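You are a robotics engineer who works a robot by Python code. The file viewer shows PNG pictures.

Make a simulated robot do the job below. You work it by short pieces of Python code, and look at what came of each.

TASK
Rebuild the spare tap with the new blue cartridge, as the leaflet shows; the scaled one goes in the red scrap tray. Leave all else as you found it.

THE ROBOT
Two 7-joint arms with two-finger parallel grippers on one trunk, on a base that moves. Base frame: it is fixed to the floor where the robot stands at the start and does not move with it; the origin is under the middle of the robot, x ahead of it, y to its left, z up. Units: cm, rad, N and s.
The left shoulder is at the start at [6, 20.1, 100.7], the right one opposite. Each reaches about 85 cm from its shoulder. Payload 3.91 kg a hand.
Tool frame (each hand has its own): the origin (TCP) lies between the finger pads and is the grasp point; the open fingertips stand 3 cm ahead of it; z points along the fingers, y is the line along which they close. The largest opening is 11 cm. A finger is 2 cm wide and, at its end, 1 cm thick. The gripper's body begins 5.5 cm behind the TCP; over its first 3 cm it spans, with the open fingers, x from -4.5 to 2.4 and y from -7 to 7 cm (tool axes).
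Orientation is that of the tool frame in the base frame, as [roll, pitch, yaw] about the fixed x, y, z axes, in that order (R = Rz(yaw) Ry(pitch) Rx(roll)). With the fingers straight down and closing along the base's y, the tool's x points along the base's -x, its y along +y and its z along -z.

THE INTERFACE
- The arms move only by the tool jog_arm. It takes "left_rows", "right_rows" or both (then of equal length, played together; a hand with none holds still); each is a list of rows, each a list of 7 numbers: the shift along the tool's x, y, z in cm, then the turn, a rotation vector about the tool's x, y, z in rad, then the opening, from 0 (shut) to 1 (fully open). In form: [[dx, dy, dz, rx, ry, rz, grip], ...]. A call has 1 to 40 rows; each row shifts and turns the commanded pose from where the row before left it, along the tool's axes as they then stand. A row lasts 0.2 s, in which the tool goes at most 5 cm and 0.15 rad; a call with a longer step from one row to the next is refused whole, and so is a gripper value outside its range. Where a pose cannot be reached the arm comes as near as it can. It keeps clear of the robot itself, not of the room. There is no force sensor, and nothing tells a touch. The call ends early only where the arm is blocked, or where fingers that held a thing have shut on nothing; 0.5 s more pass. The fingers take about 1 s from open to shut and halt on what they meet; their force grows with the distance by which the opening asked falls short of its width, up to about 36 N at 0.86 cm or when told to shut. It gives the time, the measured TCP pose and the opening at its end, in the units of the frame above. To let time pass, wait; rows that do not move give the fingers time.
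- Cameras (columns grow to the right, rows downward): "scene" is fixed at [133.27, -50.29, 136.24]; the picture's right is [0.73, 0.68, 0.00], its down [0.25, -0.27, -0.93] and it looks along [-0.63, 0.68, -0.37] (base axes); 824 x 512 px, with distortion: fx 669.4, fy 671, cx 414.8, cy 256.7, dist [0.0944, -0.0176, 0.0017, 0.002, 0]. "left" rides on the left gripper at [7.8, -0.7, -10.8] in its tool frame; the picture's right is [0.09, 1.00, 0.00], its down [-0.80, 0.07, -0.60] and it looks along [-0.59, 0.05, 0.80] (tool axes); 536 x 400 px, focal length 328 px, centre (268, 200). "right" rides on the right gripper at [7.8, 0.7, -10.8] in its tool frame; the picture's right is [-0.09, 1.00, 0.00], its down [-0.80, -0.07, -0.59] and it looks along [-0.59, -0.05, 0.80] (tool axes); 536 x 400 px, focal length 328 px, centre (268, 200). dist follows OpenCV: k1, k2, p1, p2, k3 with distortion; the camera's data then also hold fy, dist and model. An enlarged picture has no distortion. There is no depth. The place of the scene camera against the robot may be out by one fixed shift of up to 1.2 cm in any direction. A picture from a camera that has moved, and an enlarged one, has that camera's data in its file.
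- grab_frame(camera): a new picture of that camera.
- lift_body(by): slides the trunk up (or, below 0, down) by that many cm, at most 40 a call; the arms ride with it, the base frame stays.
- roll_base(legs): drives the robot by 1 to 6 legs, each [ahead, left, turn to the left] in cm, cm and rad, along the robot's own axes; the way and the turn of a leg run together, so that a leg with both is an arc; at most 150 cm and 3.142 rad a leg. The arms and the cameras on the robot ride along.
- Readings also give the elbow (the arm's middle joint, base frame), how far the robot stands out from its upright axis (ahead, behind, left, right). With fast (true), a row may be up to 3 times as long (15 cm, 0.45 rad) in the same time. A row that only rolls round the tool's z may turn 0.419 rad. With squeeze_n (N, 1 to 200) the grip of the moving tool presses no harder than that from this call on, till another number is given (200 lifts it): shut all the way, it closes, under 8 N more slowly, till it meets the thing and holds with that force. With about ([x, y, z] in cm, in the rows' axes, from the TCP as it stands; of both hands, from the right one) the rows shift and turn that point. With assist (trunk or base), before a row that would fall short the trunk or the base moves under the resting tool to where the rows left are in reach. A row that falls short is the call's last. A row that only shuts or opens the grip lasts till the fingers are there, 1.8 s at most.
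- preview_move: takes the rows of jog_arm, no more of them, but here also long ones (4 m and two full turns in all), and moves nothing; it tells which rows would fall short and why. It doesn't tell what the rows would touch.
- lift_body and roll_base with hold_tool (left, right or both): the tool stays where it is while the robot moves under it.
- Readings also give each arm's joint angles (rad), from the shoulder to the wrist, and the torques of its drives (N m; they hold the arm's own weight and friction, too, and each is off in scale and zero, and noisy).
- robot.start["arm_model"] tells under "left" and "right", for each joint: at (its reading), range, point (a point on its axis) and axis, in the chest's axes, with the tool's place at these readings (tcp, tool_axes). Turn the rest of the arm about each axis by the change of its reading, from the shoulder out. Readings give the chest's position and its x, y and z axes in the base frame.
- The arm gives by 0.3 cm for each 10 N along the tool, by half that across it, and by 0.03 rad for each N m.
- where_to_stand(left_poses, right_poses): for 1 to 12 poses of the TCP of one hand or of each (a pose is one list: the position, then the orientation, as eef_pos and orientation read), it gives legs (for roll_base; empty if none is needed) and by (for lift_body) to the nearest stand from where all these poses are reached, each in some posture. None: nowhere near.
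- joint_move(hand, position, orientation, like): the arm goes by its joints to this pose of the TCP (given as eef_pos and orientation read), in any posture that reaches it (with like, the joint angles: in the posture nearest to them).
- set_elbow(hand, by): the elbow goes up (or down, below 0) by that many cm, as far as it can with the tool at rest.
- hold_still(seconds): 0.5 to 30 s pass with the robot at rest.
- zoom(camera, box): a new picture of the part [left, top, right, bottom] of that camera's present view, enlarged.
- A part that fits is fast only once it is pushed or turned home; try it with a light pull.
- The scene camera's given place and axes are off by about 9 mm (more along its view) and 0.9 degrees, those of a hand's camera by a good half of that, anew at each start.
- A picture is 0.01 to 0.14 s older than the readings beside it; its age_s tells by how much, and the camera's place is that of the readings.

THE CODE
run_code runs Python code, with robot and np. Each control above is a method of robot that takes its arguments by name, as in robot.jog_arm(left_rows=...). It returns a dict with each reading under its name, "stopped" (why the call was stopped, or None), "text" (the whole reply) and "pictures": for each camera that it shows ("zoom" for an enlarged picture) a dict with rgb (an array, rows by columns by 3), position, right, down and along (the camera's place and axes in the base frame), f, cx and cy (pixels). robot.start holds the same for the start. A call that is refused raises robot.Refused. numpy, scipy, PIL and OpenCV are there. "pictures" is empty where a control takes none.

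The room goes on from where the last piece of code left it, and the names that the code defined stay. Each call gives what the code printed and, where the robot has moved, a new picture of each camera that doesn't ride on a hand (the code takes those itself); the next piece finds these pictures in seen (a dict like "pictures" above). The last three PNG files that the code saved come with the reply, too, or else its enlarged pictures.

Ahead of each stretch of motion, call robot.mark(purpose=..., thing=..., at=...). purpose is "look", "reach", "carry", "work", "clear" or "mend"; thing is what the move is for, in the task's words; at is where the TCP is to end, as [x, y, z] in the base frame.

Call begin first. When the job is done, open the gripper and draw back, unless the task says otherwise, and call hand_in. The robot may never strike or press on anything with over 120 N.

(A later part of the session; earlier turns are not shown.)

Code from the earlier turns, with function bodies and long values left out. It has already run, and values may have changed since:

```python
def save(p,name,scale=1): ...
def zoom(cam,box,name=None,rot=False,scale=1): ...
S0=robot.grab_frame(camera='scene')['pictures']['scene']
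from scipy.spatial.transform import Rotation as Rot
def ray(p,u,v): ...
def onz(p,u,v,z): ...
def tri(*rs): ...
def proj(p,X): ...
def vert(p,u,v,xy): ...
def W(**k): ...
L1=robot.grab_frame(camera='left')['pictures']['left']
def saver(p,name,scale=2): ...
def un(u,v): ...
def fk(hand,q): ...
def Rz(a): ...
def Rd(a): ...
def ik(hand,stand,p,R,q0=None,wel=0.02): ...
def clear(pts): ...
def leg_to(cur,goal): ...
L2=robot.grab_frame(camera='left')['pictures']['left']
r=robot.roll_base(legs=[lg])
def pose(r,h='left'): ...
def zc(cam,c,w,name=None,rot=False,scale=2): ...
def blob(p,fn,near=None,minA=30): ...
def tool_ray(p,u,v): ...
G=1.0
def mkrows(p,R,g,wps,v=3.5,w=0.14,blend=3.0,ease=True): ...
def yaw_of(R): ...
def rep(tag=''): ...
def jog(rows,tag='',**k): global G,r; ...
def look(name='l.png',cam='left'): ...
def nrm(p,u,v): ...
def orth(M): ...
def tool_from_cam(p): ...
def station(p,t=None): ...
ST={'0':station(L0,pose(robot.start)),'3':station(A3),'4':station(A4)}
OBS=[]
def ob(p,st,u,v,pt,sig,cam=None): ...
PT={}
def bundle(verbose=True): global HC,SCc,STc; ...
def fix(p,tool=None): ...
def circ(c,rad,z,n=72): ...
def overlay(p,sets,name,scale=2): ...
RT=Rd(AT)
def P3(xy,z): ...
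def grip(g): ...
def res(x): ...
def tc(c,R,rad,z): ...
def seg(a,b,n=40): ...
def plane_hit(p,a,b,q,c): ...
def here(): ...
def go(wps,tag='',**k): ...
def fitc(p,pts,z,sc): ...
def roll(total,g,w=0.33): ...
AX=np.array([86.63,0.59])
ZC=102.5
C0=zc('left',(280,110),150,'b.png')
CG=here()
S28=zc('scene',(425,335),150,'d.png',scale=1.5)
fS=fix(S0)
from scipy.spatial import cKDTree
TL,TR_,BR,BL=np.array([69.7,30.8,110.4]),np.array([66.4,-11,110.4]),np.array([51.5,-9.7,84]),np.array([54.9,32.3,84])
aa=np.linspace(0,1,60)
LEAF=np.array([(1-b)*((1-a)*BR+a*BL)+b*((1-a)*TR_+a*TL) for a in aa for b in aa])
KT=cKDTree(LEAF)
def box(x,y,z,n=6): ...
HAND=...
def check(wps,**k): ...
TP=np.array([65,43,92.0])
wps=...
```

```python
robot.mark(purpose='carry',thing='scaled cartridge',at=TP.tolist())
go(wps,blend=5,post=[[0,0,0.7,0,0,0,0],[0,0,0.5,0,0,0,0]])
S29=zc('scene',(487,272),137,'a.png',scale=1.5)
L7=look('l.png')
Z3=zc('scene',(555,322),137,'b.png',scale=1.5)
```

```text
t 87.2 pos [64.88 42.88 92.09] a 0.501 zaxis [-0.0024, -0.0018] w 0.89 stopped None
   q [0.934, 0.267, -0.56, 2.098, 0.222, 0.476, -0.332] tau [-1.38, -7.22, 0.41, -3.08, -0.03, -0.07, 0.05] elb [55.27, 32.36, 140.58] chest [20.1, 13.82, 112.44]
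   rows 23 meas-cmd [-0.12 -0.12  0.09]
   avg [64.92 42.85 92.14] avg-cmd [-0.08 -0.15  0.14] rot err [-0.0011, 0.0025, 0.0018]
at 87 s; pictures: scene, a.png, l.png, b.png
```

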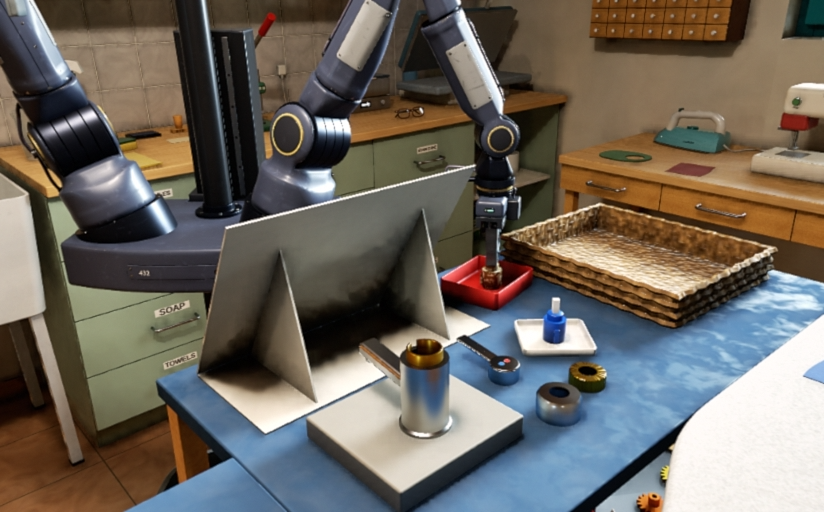

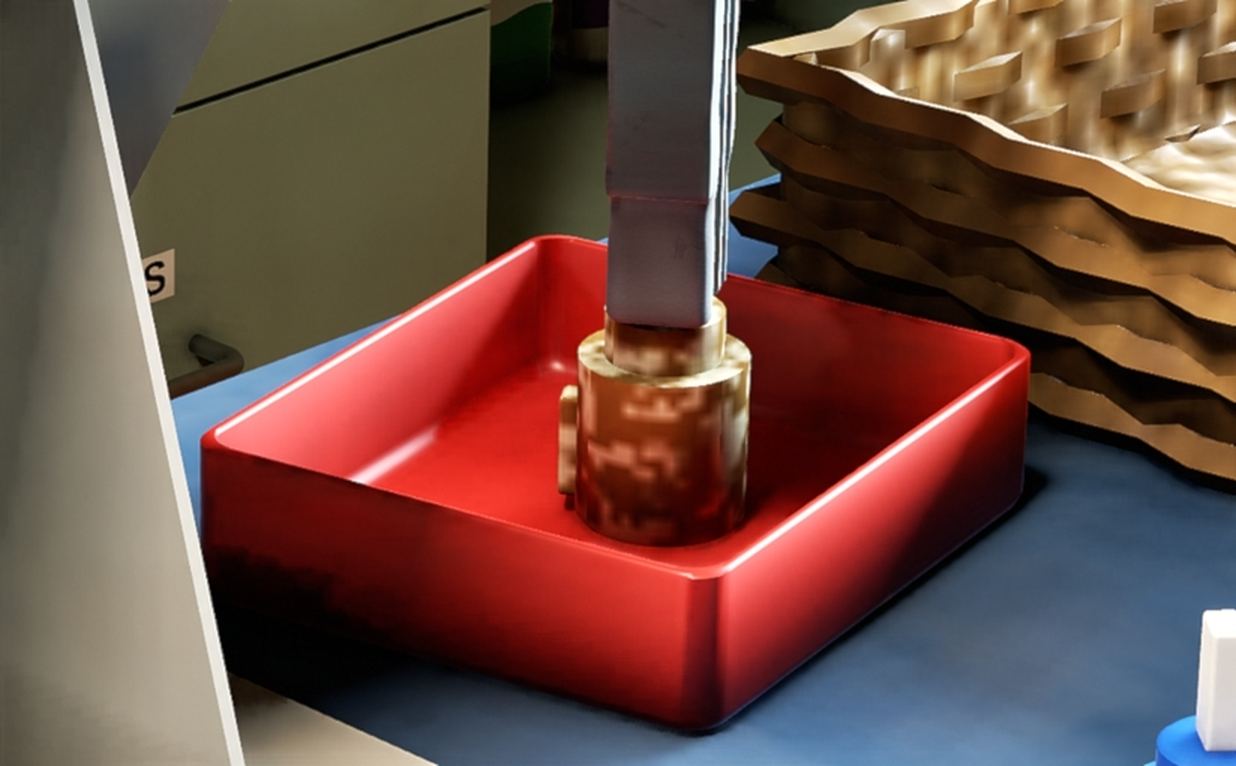

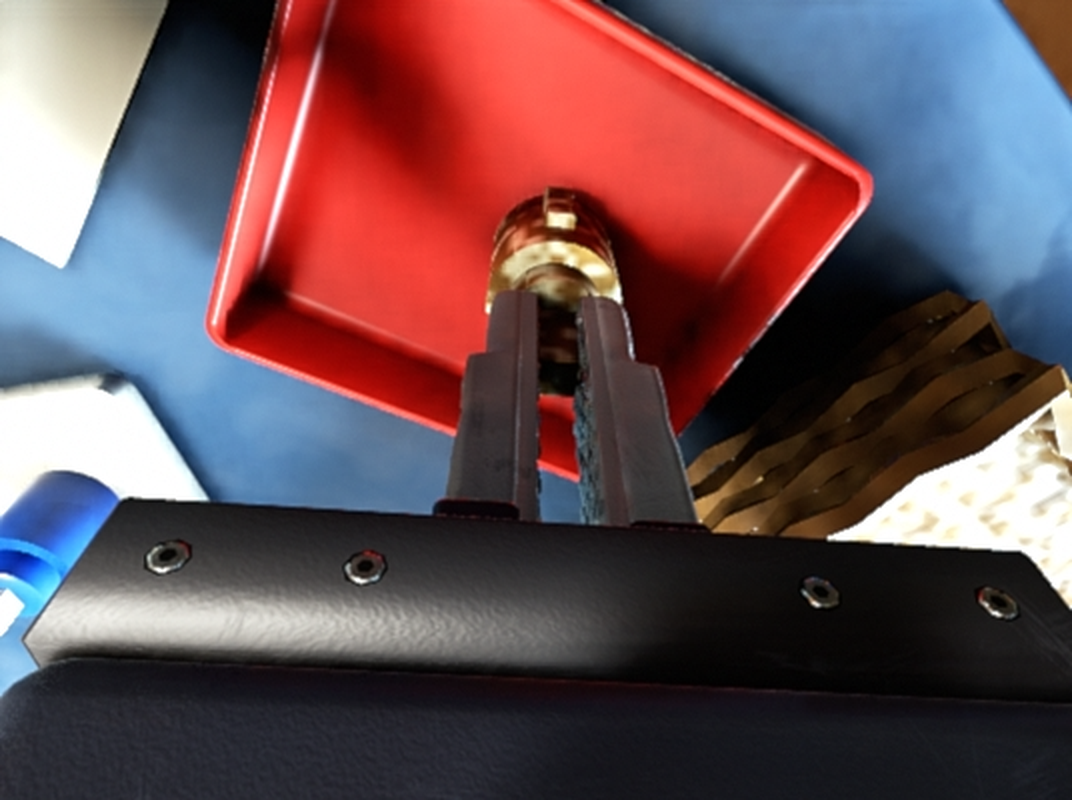

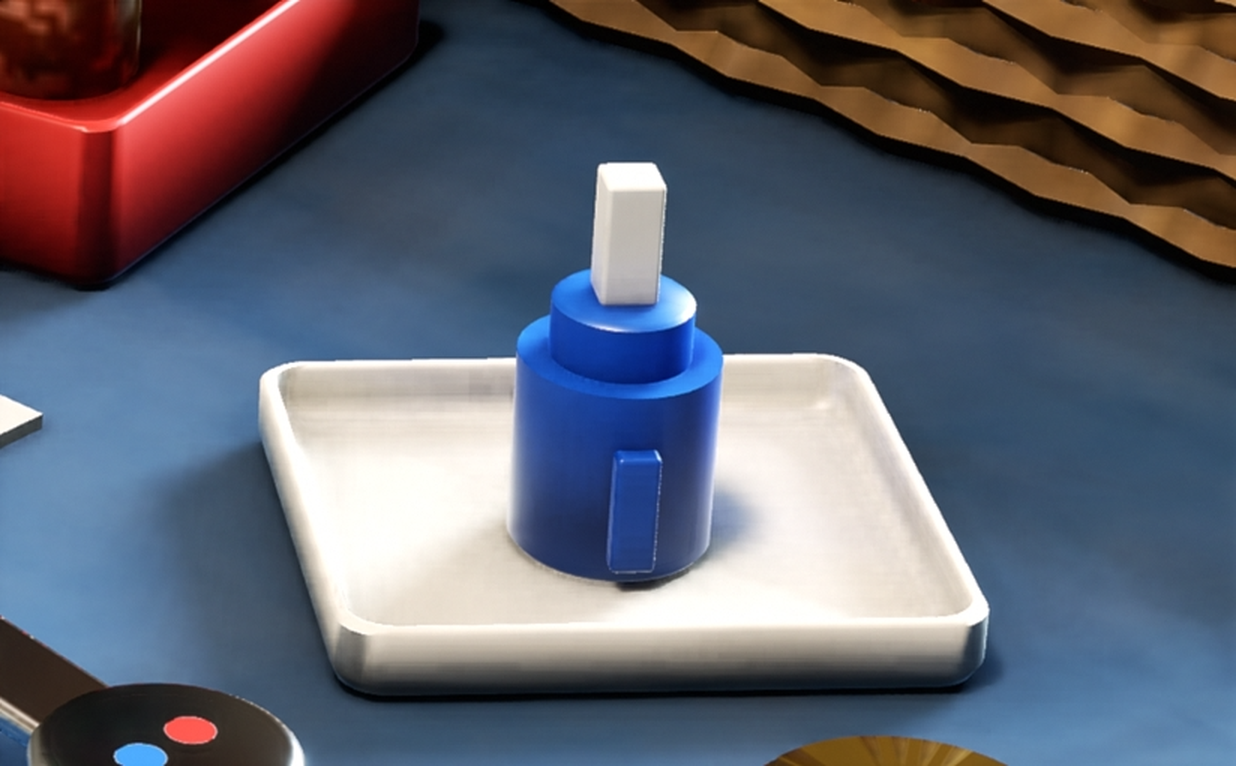

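```python
fZ=fix(Z3)
for z in (88.8,89.0,89.2):
    cc=fitc(fZ,[(551,298),(696,303),(623,333),(590,269),(670,276),(575,324)],z,1.5)
    rb=onz(fZ,638/1.5,461/1.5,z-1.85); print(z,cc,rb,np.arctan2(rb[1]-cc[1],rb[0]-cc[0])+np.pi)
a=onz(fZ,606/1.5,303/1.5,89);b=onz(fZ,655/1.5,303/1.5,89);print(np.arctan2(*(b-a)[1::-1])+np.pi/2)
NC=fitc(fZ,[(551,298),(696,303),(623,333),(590,269),(670,276),(575,324)],89.0,1.5)[:2]
K1=zc('left',(45,280),110)
overlay(fix(K1),[circ(NC,1.75,84.4),circ(NC,1.75,88.0),circ(NC,1.2,89.0)],'a.png')
AC=2.28
h=here()
wps=[(h[0]+[0.5,0.3,6.5],Rd(0.55),0.3),([79,44.5,101],Rd(1.1),0.33),(P3(NC+[0,1.5],100),Rd(1.9),0.36),(P3(NC,95.5),Rd(AC),0.36)]
check(wps,blend=4,w=0.148)
```

```text
88.8 [84.04 33.24  1.27] [85.6  31.45 86.95] 2.290077649745437
89.0 [84.24 32.89  1.27] [85.79 31.13 87.15] 2.2912947338778973
89.2 [84.45 32.54  1.26] [85.98 30.8  87.35] 2.2925376746783486
2.304892547727055
[65.08 42.95 94.22] a 0.52 hand 4.5 arm 13.7 [ 1.17  0.19 -0.27  2.08 -0.    0.53 -0.11] e 0.00
[65.7  43.12 97.2 ] a 0.54 hand 4.8 arm 14.9 [ 0.99  0.12 -0.44  2.05 -0.    0.64 -0.08] e 0.00
[67.91 43.4  98.94] a 0.65 hand 5.6 arm 15.6 [ 0.88  0.12 -0.53  1.97 -0.    0.72  0.06] e 0.00
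[71.33 43.74 99.66] a 0.79 hand 3.9 arm 16.3 [ 0.92  0.18 -0.45  1.85 -0.    0.79  0.24] e 0.00
[ 74.74  44.08 100.26] a 0.93 hand 2.8 arm 17.5 [ 0.95  0.24 -0.39  1.72 -0.    0.86  0.41] e 0.00
[ 77.22  44.   100.63] a 1.07 hand 4.2 arm 18.3 [ 0.95  0.28 -0.36  1.64 -0.    0.91  0.58] e 0.00
[ 79.16  43.07 100.77] a 1.21 hand 4.6 arm 18.3 [ 0.92  0.32 -0.36  1.58 -0.    0.93  0.77] e 0.00
[ 80.66  41.29 100.68] a 1.36 hand 6.7 arm 17.9 [ 0.85  0.34 -0.39  1.55 -0.    0.94  0.96] e 0.00
[ 81.66  39.37 100.49] a 1.51 hand 8.2 arm 17.3 [ 0.79  0.36 -0.41  1.54 -0.    0.94  1.16] e 0.00
[ 82.66  37.44 100.29] a 1.65 hand 7.2 arm 17.0 [ 0.73  0.38 -0.43  1.53 -0.    0.95  1.35] e 0.00
[83.55 35.62 99.8 ] a 1.80 hand 7.6 arm 16.7 [ 0.68  0.41 -0.44  1.52 -0.    0.94  1.54] e 0.00
[84.08 34.34 98.93] a 1.95 hand 7.7 arm 16.1 [ 0.66  0.44 -0.43  1.52 -0.    0.92  1.72] e 0.00
[84.24 33.62 97.68] a 2.10 hand 7.4 arm 15.4 [ 0.66  0.46 -0.42  1.52 -0.    0.89  1.88] e 0.00
[84.24 33.15 96.29] a 2.21 hand 7.8 arm 14.5 [ 0.67  0.49 -0.41  1.53 -0.    0.86  2.01] e 0.00
[84.24 32.89 95.5 ] a 2.28 hand 8.2 arm 14.0 [ 0.67  0.5  -0.4   1.54 -0.    0.84  2.08] e 0.00
every row is in reach
at 87 s; pictures: scene, a.png
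```

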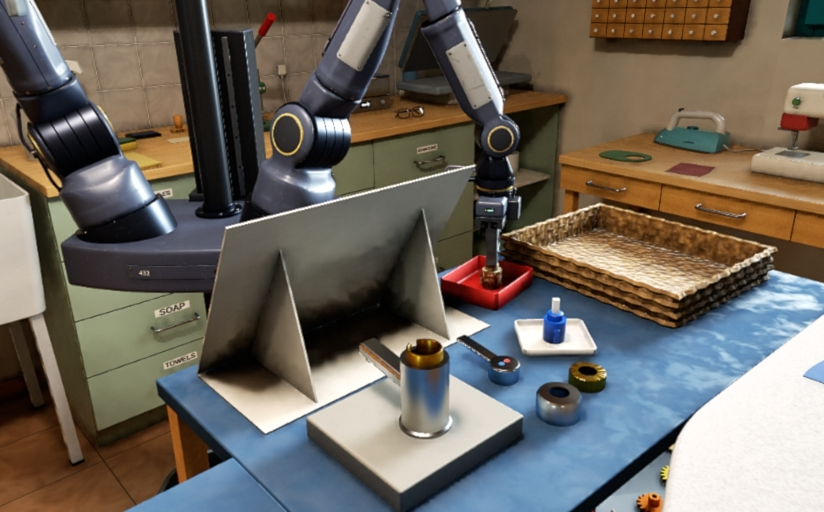

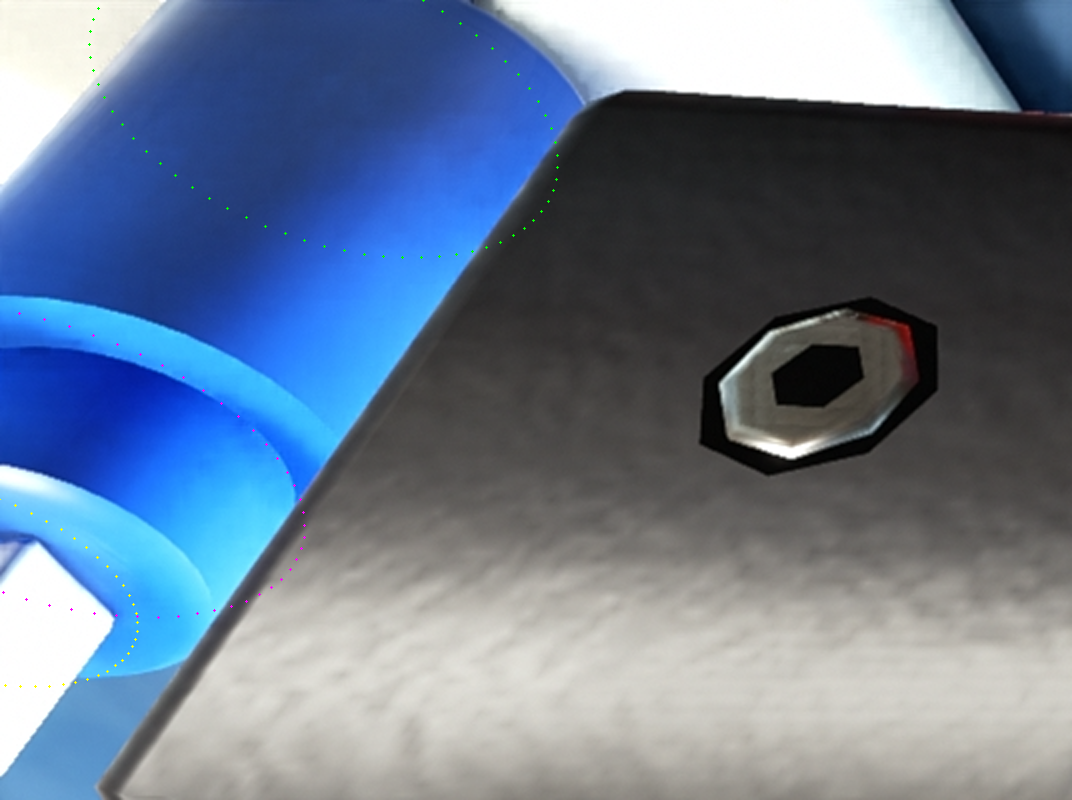

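```python
NC=np.array([84.0,33.3]);AC=2.295
robot.mark(purpose='clear',thing='scaled cartridge',at=[65.5,43.3,98])
jog(grip(0.3))
S30=zc('scene',(487,272),137,'a.png',scale=1.5)
h=here()
wps=[(h[0]+[0.5,0.5,6.5],Rd(0.5),0.3),([80,44.5,99],Rd(0.85),0.33),(P3(NC+[0.3,2.5],99),Rd(1.8),0.36),(P3(NC,95.3),Rd(AC),0.36)]
p,R=h;cl=[]
for x in mkrows(p,R,G,wps,blend=4,w=0.148):
    p=p+R@np.array(x[:3]);R=R@Rot.from_rotvec(x[3:6]).as_matrix();cl.append(KT.query(HAND@R.T+p)[0].min())
print(np.array(cl))
assert min(cl)>4
robot.mark(purpose='reach',thing='new blue cartridge',at=P3(NC,92.1).tolist())
go(wps,blend=4,w=0.148)
K2=zc('left',(280,110),150,'b.png')
Z4=zc('scene',(555,305),137,'c.png',scale=1.5)
```

```text
t 88.1 pos [64.9  42.87 91.86] a 0.502 zaxis [-0.0056, -0.0001] w 3.31 stopped None
   q [0.939, 0.274, -0.555, 2.1, 0.229, 0.469, -0.337] tau [-1.32, -8.74, 0.06, -3.19, -0.16, 0.08, 0.04] elb [55.62, 32.41, 140.34] chest [20.2, 13.91, 112.24]
[4.54 4.84 5.48 4.95 3.61 4.03 4.97 4.98 6.38 8.62 8.27 7.82 8.08 7.98
 7.62 7.8  8.09]
Traceback (most recent call last):
  File "code44", line 11, in <module>
    assert min(cl)>4
           ^^^^^^^^^
AssertionError
at 88 s; pictures: scene, a.png
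```

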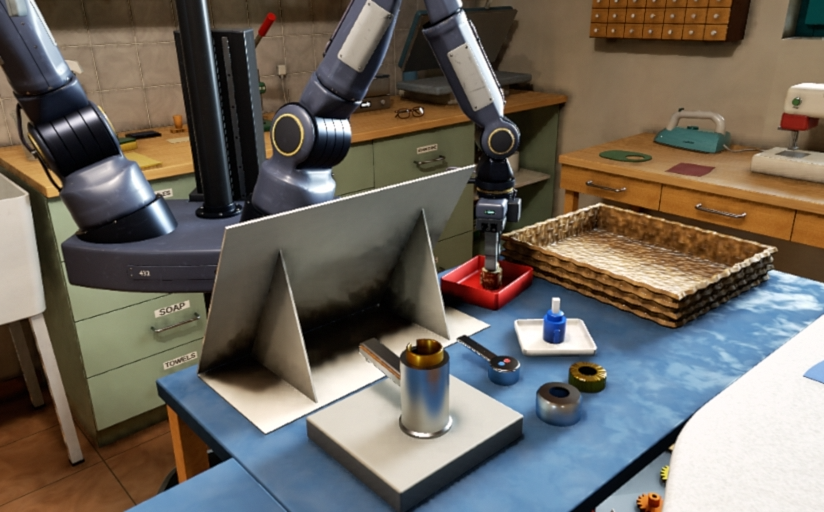

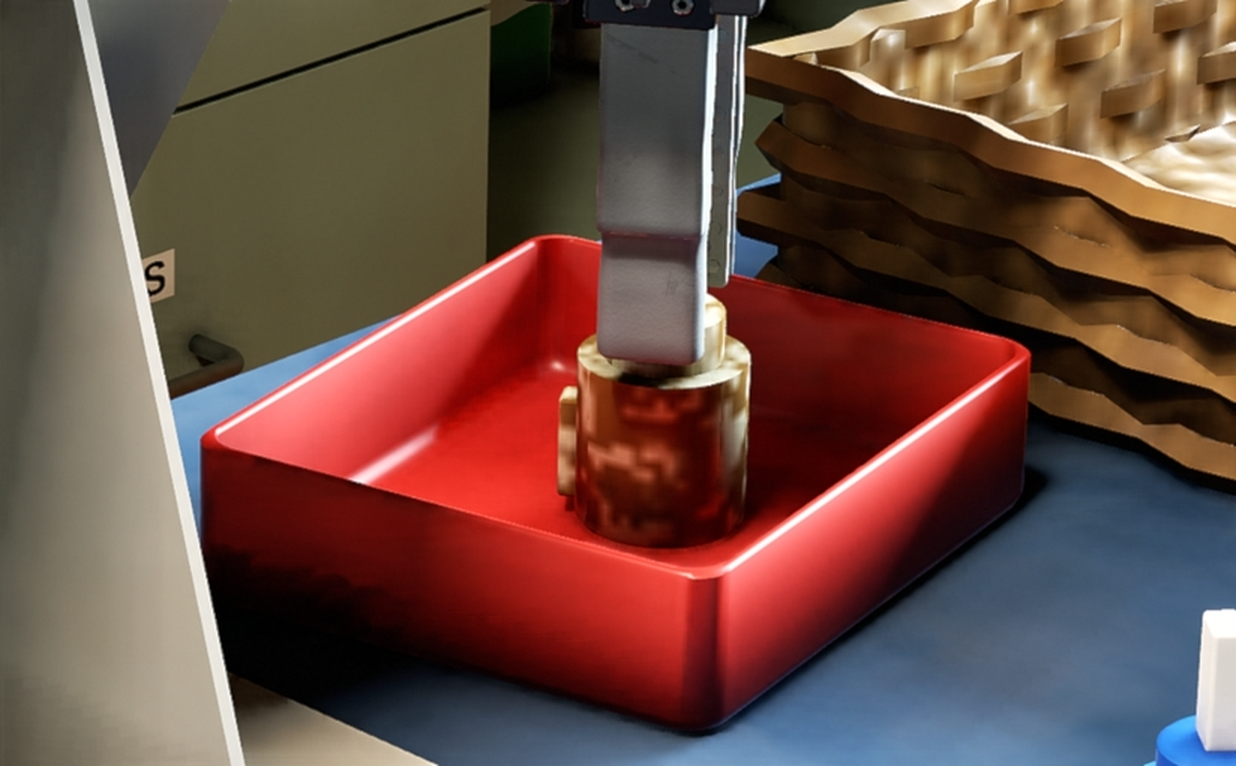

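```python
wps=[(h[0]+[0,0.2,7],Rd(0.5),0.33),([71,45.5,99],Rd(0.6),0.34),([80,45,99],Rd(0.9),0.35),(P3(NC+[0.3,2.5],99),Rd(1.8),0.36),(P3(NC,95.3),Rd(AC),0.36)]
p,R=h;cl=[]
for x in mkrows(p,R,G,wps,blend=3.5,w=0.148):
    p=p+R@np.array(x[:3]);R=R@Rot.from_rotvec(x[3:6]).as_matrix();cl.append(KT.query(HAND@R.T+p)[0].min())
print(np.array(cl))
assert min(cl)>4
robot.mark(purpose='reach',thing='new blue cartridge',at=P3(NC,92.1).tolist())
go(wps,blend=3.5,w=0.148)
K2=zc('left',(280,110),150,'b.png')
Z4=zc('scene',(555,305),137,'c.png',scale=1.5)
```

```text
[4.41 4.6  5.45 6.97 5.73 4.67 5.22 5.59 5.63 7.11 9.32 8.21 7.88 8.15
 7.94 7.61 7.81 8.09]
 t 91.9 pos [84.24 33.4  95.5 ] a 2.293 zaxis [0.0039, -0.0005] w 3.89 stopped None
   q [0.372, 0.604, -0.887, 1.553, 0.394, 0.876, 1.794] tau [-3.24, -11.05, -0.68, -5.05, 0.01, 0.0, 0.0] elb [62.76, 22.19, 136.02] chest [20.24, 13.86, 112.24]
   rows 18 meas-cmd [0.24 0.1  0.2 ]
   avg [84.21 33.33 95.49] avg-cmd [0.21 0.03 0.19] rot err [-0.0021, -0.0039, -0.0029]
at 92 s; pictures: scene, b.png, c.png
```

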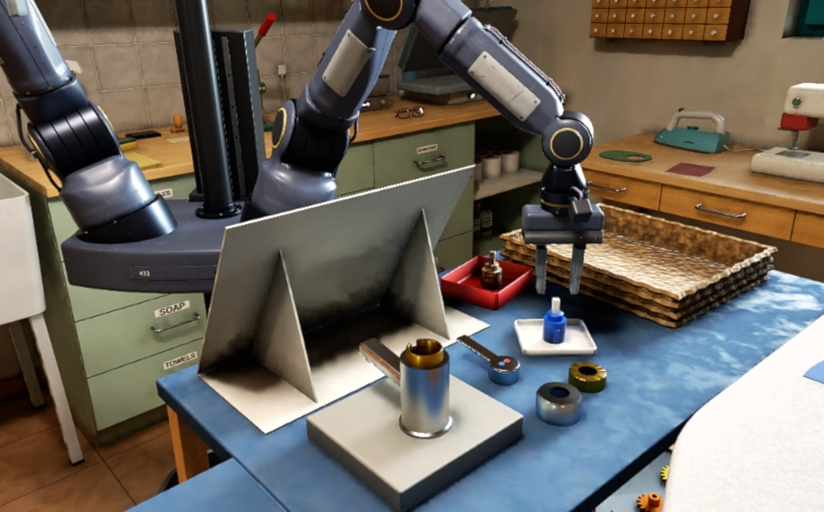

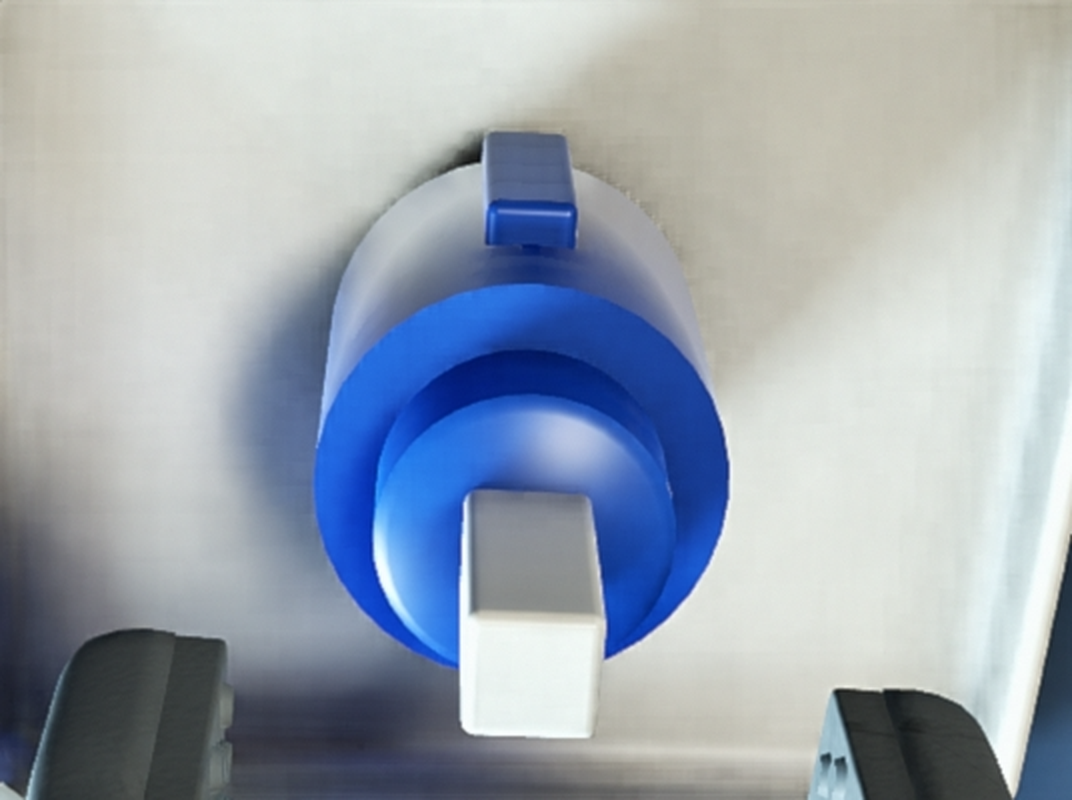

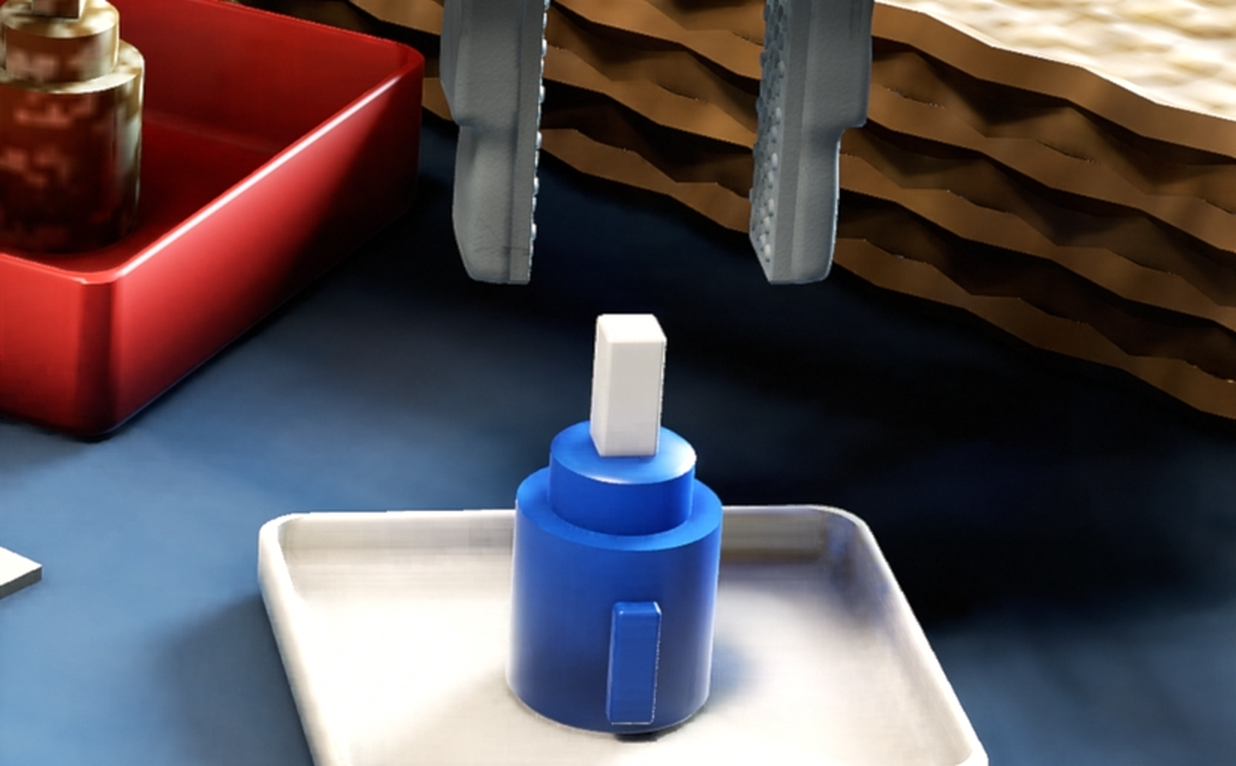

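```python
ST['k']=station(K2)
ob(Z4,'k',529/1.5,284/1.5,np.array([1,-1.97,3.]),0.0005);ob(Z4,'k',768/1.5,284/1.5,np.array([1,1.97,3.]),0.0005)
ob(K2,'k',531/2,678/2,'stem',0.001);ob(Z4,None,631.5/1.5,327/1.5,'stem',4e-4)
ob(K2,'k',533/2,207/2,'rib',0.001);ob(Z4,None,639/1.5,613/1.5,'rib',4e-4)
bundle(False);print(PT['stem'],PT['rib'],(PT['red']+PT['blue'])/2,STc['k'][0]-ST['k'][0])
fK=fix(K2);fZ=fix(Z3)
for z in (88.7,88.9,89.1):
    c1=fitc(fK,[(373,535),(530,394),(675,525),(425,432),(630,432),(420,638),(640,628)],z,2)
    c2=fitc(fK,[(315,485),(530,283),(729,475),(380,335),(675,345),(370,618),(680,605)],z-1,2)
    print(z,c1,c2,fitc(fZ,[(551,298),(696,303),(623,333),(590,269),(670,276),(575,324)],z,1.5))
    rb=onz(fK,533/2,207/2,z-1.85);print(np.arctan2(rb[1]-c2[1],rb[0]-c2[0])+np.pi)
```

```text
hand [ 0.26 -0.43 -0.04] [0.18 0.07 0.03] scene [ 1.83 -0.88  0.93] [-0.78  0.6   0.9 ] cost 6094.567929790544
[84.37 33.24 91.4 ] [85.71 31.85 86.78] [ 86.57   0.49 102.45] [0.02 0.19 0.01]
88.7 [84.22 33.14  1.22] [84.24 33.14  1.75] [84.1  33.71  1.32]
2.3394176364634838
88.9 [84.29 33.09  1.21] [84.31 33.09  1.73] [84.31 33.36  1.31]
2.3392313994075047
89.1 [84.36 33.03  1.2 ] [84.37 33.03  1.71] [84.52 33.01  1.31]
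2.339040590612034
at 92 s; pictures: none, as the robot has not moved
```

```python
del OBS[-6:]
ob(Z4,'k',529/1.5,284/1.5,np.array([1,1.97,3.]),0.0005);ob(Z4,'k',768/1.5,284/1.5,np.array([1,-1.97,3.]),0.0005)
ob(K2,'k',531/2,678/2,'stem',0.001);ob(Z4,None,631.5/1.5,327/1.5,'stem',4e-4)
ob(K2,'k',533/2,207/2,'rib',0.001);ob(Z4,None,639/1.5,613/1.5,'rib',4e-4)
bundle(False);print(PT['stem'],PT['rib'],(PT['red']+PT['blue'])/2,STc['k'][0]-ST['k'][0])
fK=fix(K2);fZ=fix(Z3)
for z in (88.7,88.9,89.1):
    c1=fitc(fK,[(373,535),(530,394),(675,525),(425,432),(630,432),(420,638),(640,628)],z,2)
    c2=fitc(fK,[(315,485),(530,283),(729,475),(380,335),(675,345),(370,618),(680,605)],z-1,2)
    print(z,c1,c2,fitc(fZ,[(551,298),(696,303),(623,333),(590,269),(670,276),(575,324)],z,1.5))
    rb=onz(fK,533/2,207/2,z-2.2);print(np.arctan2(rb[1]-c2[1],rb[0]-c2[0])+np.pi)
a=onz(fK,466/2,735/2,PT['stem'][2]);b=onz(fK,588/2,739/2,PT['stem'][2]);print(np.arctan2(*(b-a)[1::-1])+3*np.pi/2)
f0=fix(C0)
c2=fitc(f0,[(347,565),(505,426),(652,565),(400,465),(605,465)],99.28,2);rb=onz(f0,518/2,230/2,97.08);print(c2,np.arctan2(c2[1]-rb[1],c2[0]-rb[0]))
```

```text
hand [ 0.25 -0.49 -0.02] [-0.03  0.05 -0.02] scene [-0.92  0.93 -0.32] [-0.7   0.22  0.34] cost 29.15202289819128
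[84.28 33.04 91.32] [85.66 31.59 86.91] [ 86.62   0.55 102.46] [-0.04 -0.03 -0.01]
88.7 [84.21 33.14  1.22] [84.22 33.13  1.75] [84.01 33.5   1.28]
2.3309759046478327
88.9 [84.28 33.08  1.21] [84.29 33.08  1.73] [84.21 33.15  1.27]
2.330656868442278
89.1 [84.34 33.02  1.2 ] [84.35 33.03  1.71] [84.42 32.8   1.27]
2.330329568759364
2.3430614578744753
[86.59  0.62  1.2 ] -0.09023579594757843
at 92 s; pictures: none, as the robot has not moved
```

```python
NC=np.array([84.33,33.06]);AC=2.335
go([(P3(NC,92.22),Rd(AC),0.22)],v=1.5,post=grip(0))
KG=here()
K3=zc('left',(280,130),180,'a.png')
Z5=zc('scene',(555,315),137,'b.png',scale=1.5)
wps=[(KG[0]+[0,0,5],Rd(AC-0.1),0),([86,27,104],Rd(1.5),0),(P3(AX+[0,4],109.5),Rd(0.2),0),(P3(AX,106.3),RT,0)]
check(wps,blend=4,w=0.148)
```

```text
t 93.6 pos [84.27 33.05 92.13] a 2.336 zaxis [0.0011, 0.0011] w 0.9 stopped None
   q [0.41, 0.675, -0.855, 1.559, 0.449, 0.813, 1.808] tau [-3.2, -11.45, -0.68, -5.39, -0.04, 0.11, 0.05] elb [64.24, 21.41, 134.13] chest [20.24, 13.86, 112.24]
   rows 5 meas-cmd [-0.06 -0.01 -0.09]
   avg [84.24 33.07 92.14] avg-cmd [-0.09  0.01 -0.08] rot err [0.0026, -0.0007, 0.0002]
[84.24 33.07 94.16] a 2.29 hand 8.8 arm 13.2 [ 0.69  0.52 -0.38  1.55 -0.    0.81  2.09] e 0.01
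[84.3  32.85 96.13] a 2.22 hand 7.9 arm 14.4 [ 0.66  0.48 -0.41  1.54 -0.    0.85  2.02] e 0.00
[84.54 32.04 97.95] a 2.08 hand 7.6 arm 15.6 [ 0.6   0.46 -0.45  1.53 -0.    0.9   1.9 ] e 0.00
[84.94 30.64 99.88] a 1.93 hand 7.9 arm 17.0 [ 0.53  0.44 -0.49  1.51 -0.    0.95  1.79] e 0.00
[ 85.31  29.38 101.31] a 1.79 hand 8.3 arm 18.2 [ 0.47  0.43 -0.52  1.49 -0.    0.99  1.67] e 0.00
[ 85.65  27.89 102.67] a 1.65 hand 8.9 arm 19.3 [ 0.41  0.43 -0.55  1.47 -0.    1.03  1.56] e 0.00
[ 85.9   26.22 103.76] a 1.51 hand 9.5 arm 20.2 [ 0.35  0.43 -0.58  1.45 -0.    1.06  1.45] e 0.00
[ 86.05  24.38 104.58] a 1.37 hand 9.6 arm 20.9 [ 0.29  0.43 -0.6   1.43 -0.    1.08  1.35] e 0.00
[ 86.13  22.22 105.17] a 1.22 hand 9.7 arm 21.3 [ 0.23  0.44 -0.61  1.42 -0.    1.1   1.25] e 0.00
[ 86.2   19.77 105.77] a 1.08 hand 10.0 arm 21.8 [ 0.18  0.46 -0.62  1.4  -0.    1.12  1.16] e 0.00
[ 86.27  17.32 106.38] a 0.94 hand 10.5 arm 22.3 [ 0.13  0.48 -0.63  1.38 -0.    1.14  1.07] e 0.00
[ 86.34  14.87 106.98] a 0.80 hand 10.8 arm 22.7 [ 0.08  0.5  -0.63  1.35 -0.    1.17  0.98] e 0.00
[ 86.41  12.41 107.58] a 0.65 hand 10.6 arm 23.1 [ 0.04  0.52 -0.62  1.31 -0.    1.19  0.89] e 0.00
[ 86.48   9.96 108.18] a 0.51 hand 10.6 arm 23.5 [ 0.01  0.55 -0.61  1.27 -0.    1.22  0.79] e 0.00
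[ 86.55   7.35 108.78] a 0.37 hand 10.8 arm 23.8 [-0.01  0.58 -0.59  1.22  0.    1.26  0.7 ] e 0.00
[ 86.61   4.87 108.84] a 0.23 hand 10.8 arm 23.7 [-0.03  0.62 -0.57  1.17 -0.    1.28  0.6 ] e 0.00
[ 86.63   2.94 108.15] a 0.08 hand 10.4 arm 23.2 [-0.03  0.66 -0.54  1.14 -0.    1.28  0.49] e 0.01
[ 86.63   1.46 107.  ] a -0.03 hand 9.8 arm 22.4 [-0.03  0.69 -0.53  1.13 -0.    1.26  0.41] e 0.01
[ 86.63   0.59 106.3 ] a -0.09 hand 9.6 arm 21.9 [-0.03  0.71 -0.51  1.12  0.    1.25  0.36] e 0.01
every row is in reach
at 94 s; pictures: scene, a.png, b.png
```

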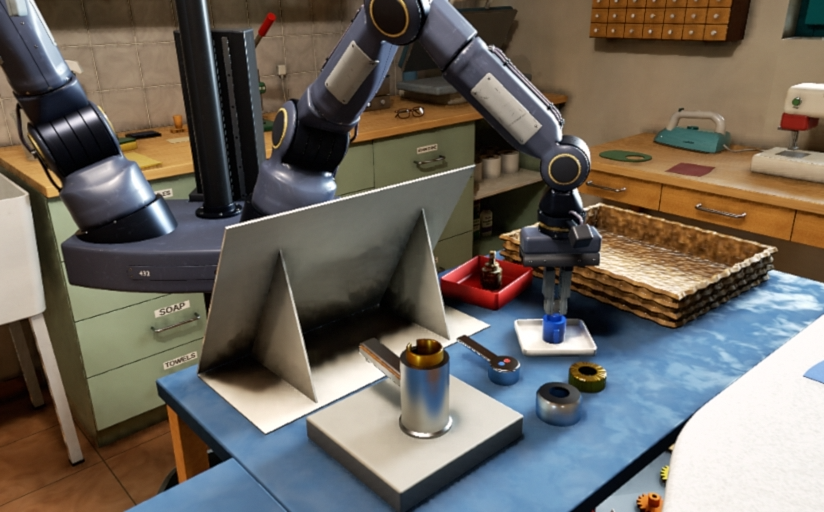

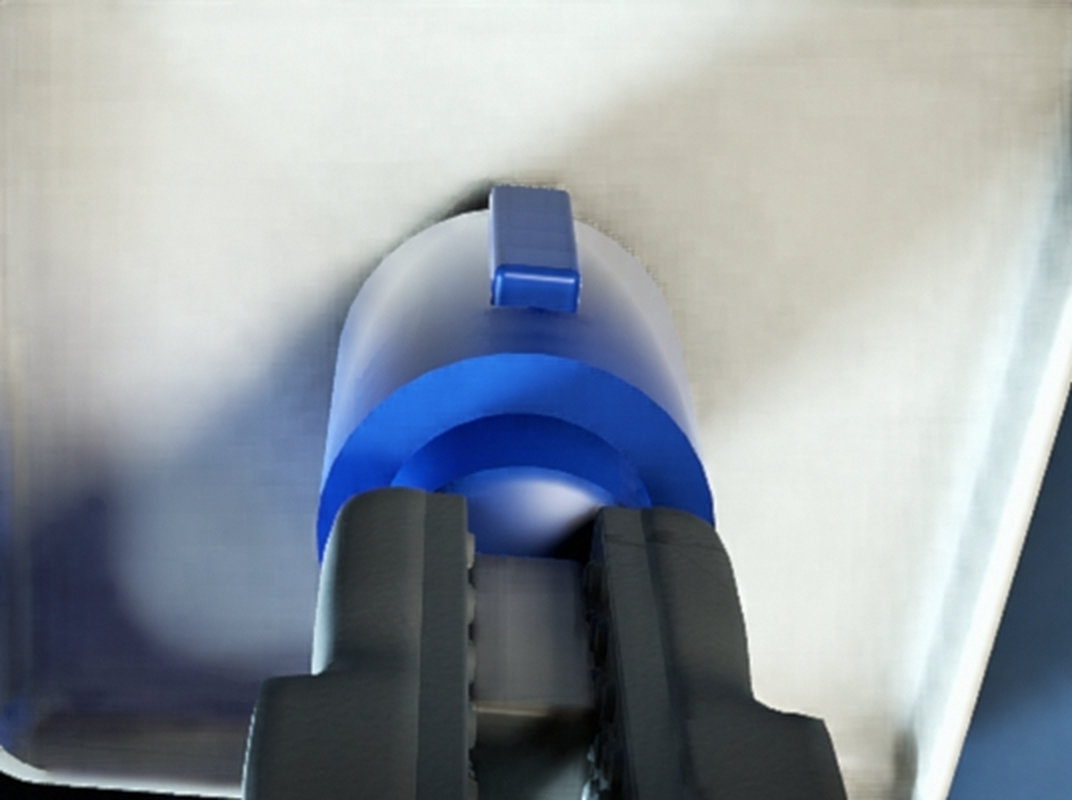

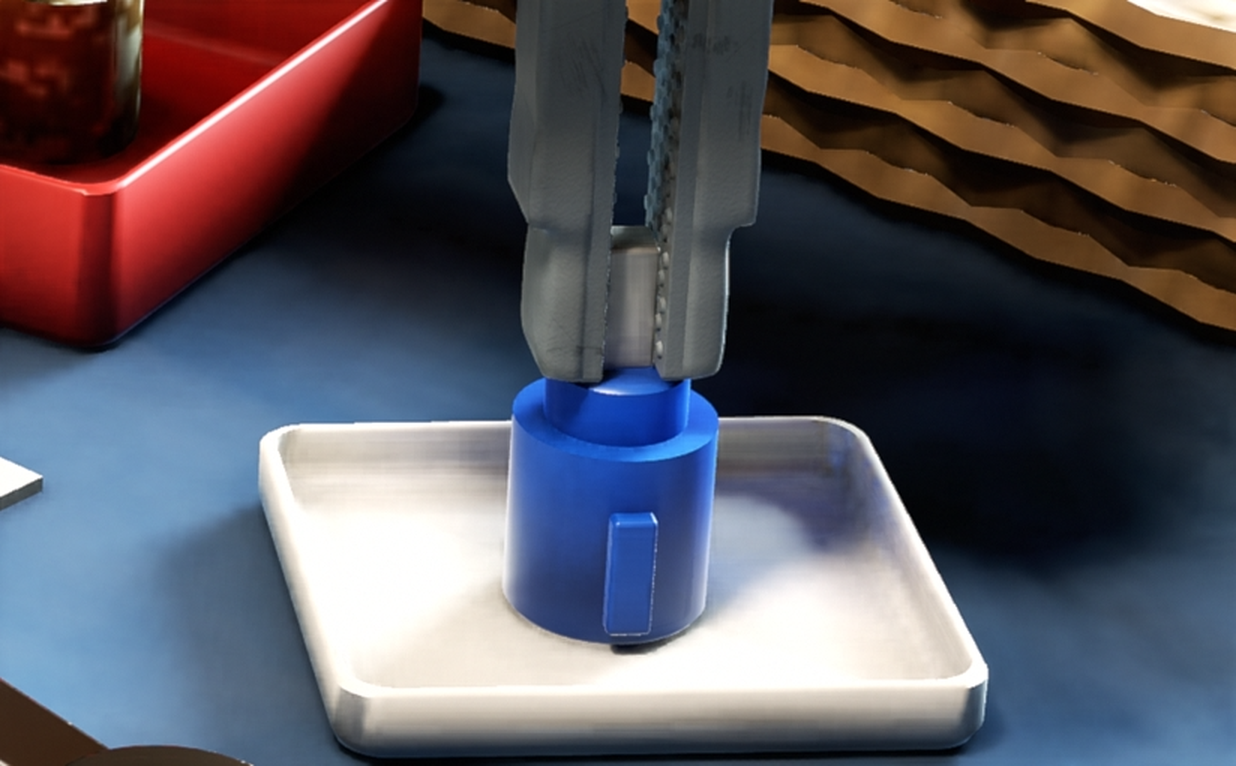

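```python
AX=np.array([86.61,0.59])
wps=[(KG[0]+[0,0,5],Rd(AC-0.05),0),([86,27,104],Rd(1.5),0),(P3(AX+[0,2],109.5),Rd(0.1),0),(P3(AX,105.7),RT,0)]
robot.mark(purpose='carry',thing='new blue cartridge',at=P3(AX,102.45).tolist())
go(wps,blend=4,w=0.148)
K4=zc('left',(280,130),180,'a.png')
Z6=zc('scene',(425,335),150,'b.png',scale=1.5)
```

```text
t 97.8 pos [ 86.47   0.63 105.85] a -0.094 zaxis [-0.0012, -0.0025] w 0.9 stopped None
   q [0.035, 0.682, -0.38, 1.141, -0.096, 1.239, 0.408] tau [-4.85, -12.67, 1.08, -7.21, -0.1, -0.01, -0.01] elb [60.51, 15.2, 136.58] chest [20.22, 13.99, 112.23]
   rows 19 meas-cmd [-0.14  0.04  0.15]
   avg [ 86.48   0.7  105.89] avg-cmd [-0.13  0.11  0.19] rot err [-0.002, 0.0017, 0.0]
at 98 s; pictures: scene, a.png, b.png
```

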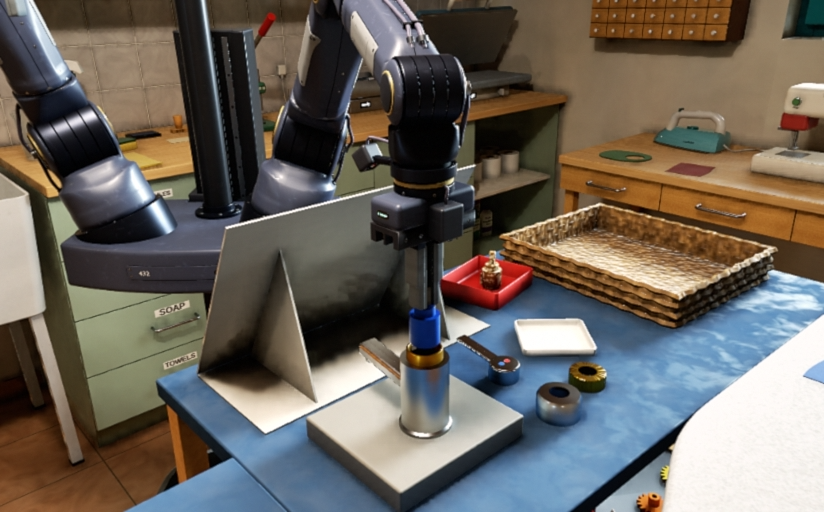

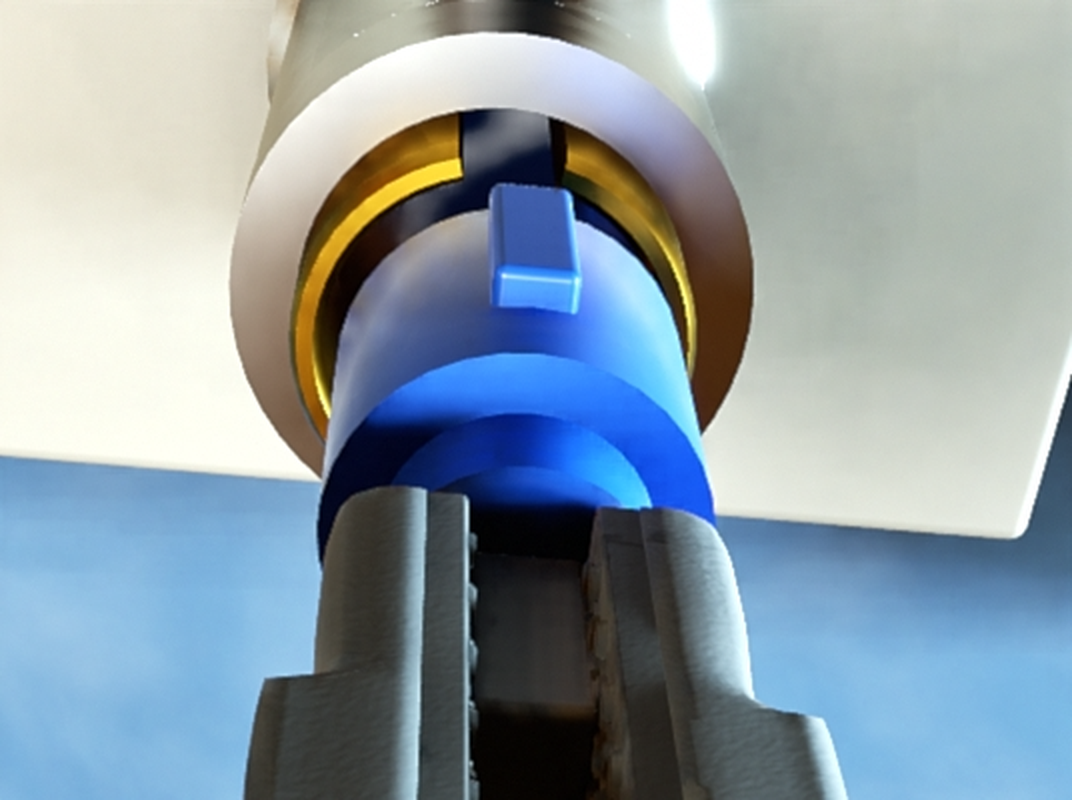

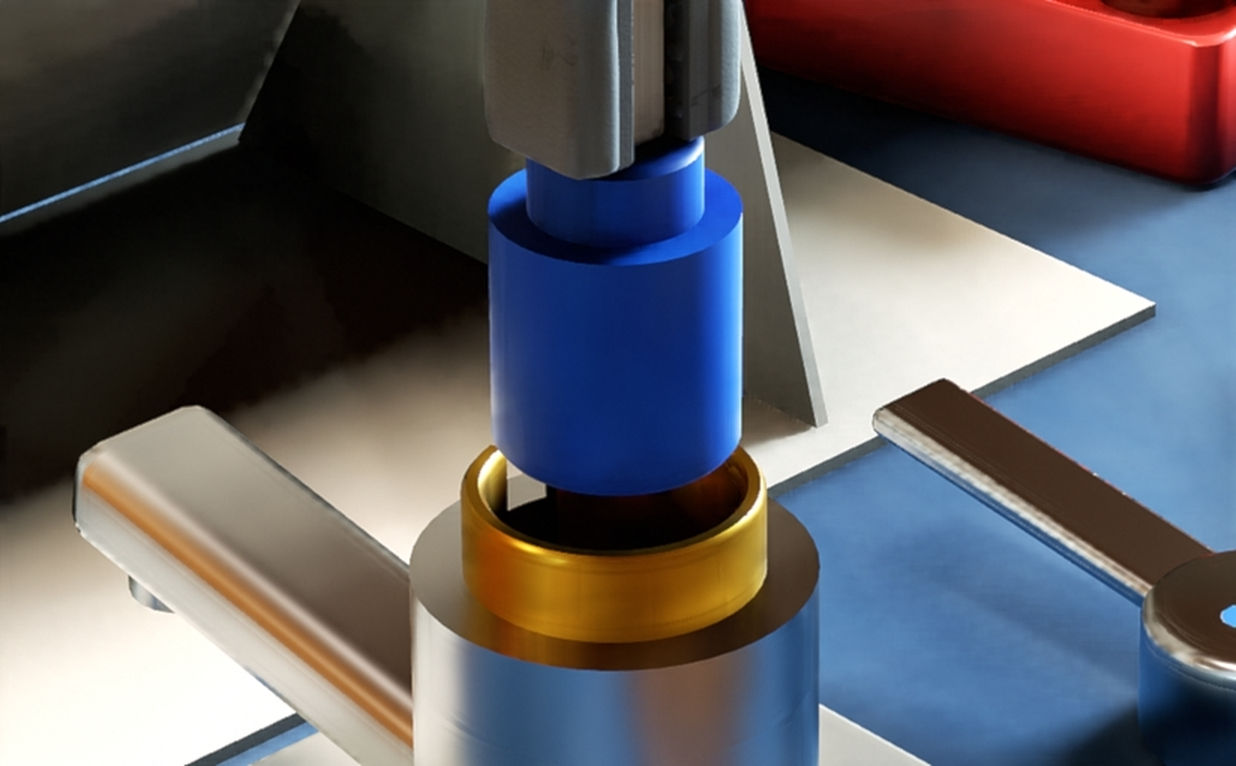

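```python
f4=fix(K4);h=here()
b=fitc(f4,[(230,290),(505,32),(753,285),(300,115),(690,112),(290,445),(722,400)],96.27,2);print('body',b)
for dz in (4.05,4.15,4.25):
    print('cart',fitc(f4,[(317,535),(522,353),(714,520),(380,408),(655,410)],h[0][2]-dz,2))
n1,n2=onz(f4,459/2,157/2,97.45),onz(f4,567/2,165/2,97.45);print('notch',(n1+n2)/2,'rib',onz(f4,538/2,272/2,h[0][2]-5.3))
overlay(f4,[circ(b,2.8,96.27),circ(b,1.72,h[0][2]-4.15),circ(b,1.72,h[0][2]-7.6)],'a.png')
```

```text
body [86.51  0.53  2.85]
cart [86.45  0.67  1.7 ]
cart [86.51  0.67  1.71]
cart [86.56  0.68  1.72]
notch [84.6   0.72 97.45] rib [ 84.53   0.88 100.59]
at 98 s; pictures: a.png
```

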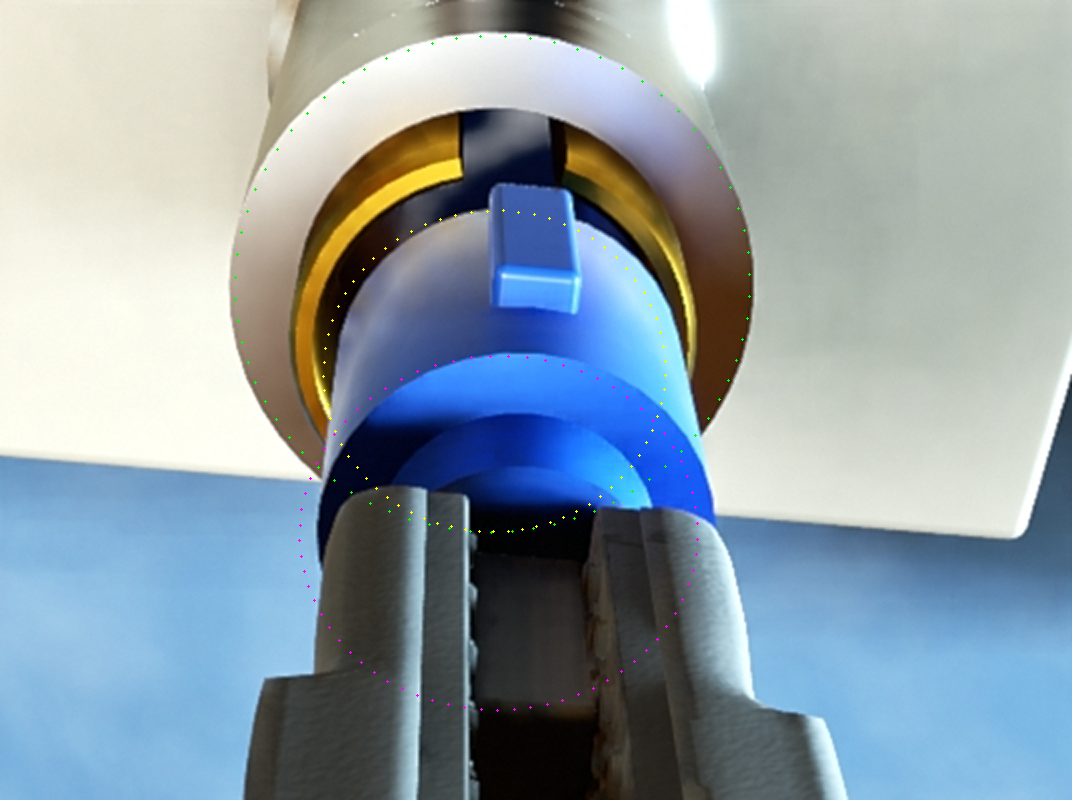

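```python
h=here()
go([(h[0]+[0.06,-0.13,-0.55],h[1],0)],v=0.5)
K5=zc('left',(280,130),180,'a.png')
Z7=zc('scene',(425,335),150,'b.png',scale=1.5)
```

```text
t 98.8 pos [ 86.7    0.51 105.34] a -0.093 zaxis [-0.0024, -0.0044] w 0.9 stopped None
   q [0.038, 0.695, -0.38, 1.141, -0.093, 1.227, 0.41] tau [-5.28, -12.6, 0.89, -7.65, -0.09, 0.16, 0.05] elb [60.66, 14.83, 136.53] chest [20.22, 13.99, 112.23]
   rows 2 meas-cmd [ 0.16 -0.06 -0.  ]
   avg [ 86.69   0.53 105.33] avg-cmd [ 0.15 -0.04 -0.01] rot err [-0.0018, 0.0012, 0.0024]
at 99 s; pictures: scene, a.png, b.png
```

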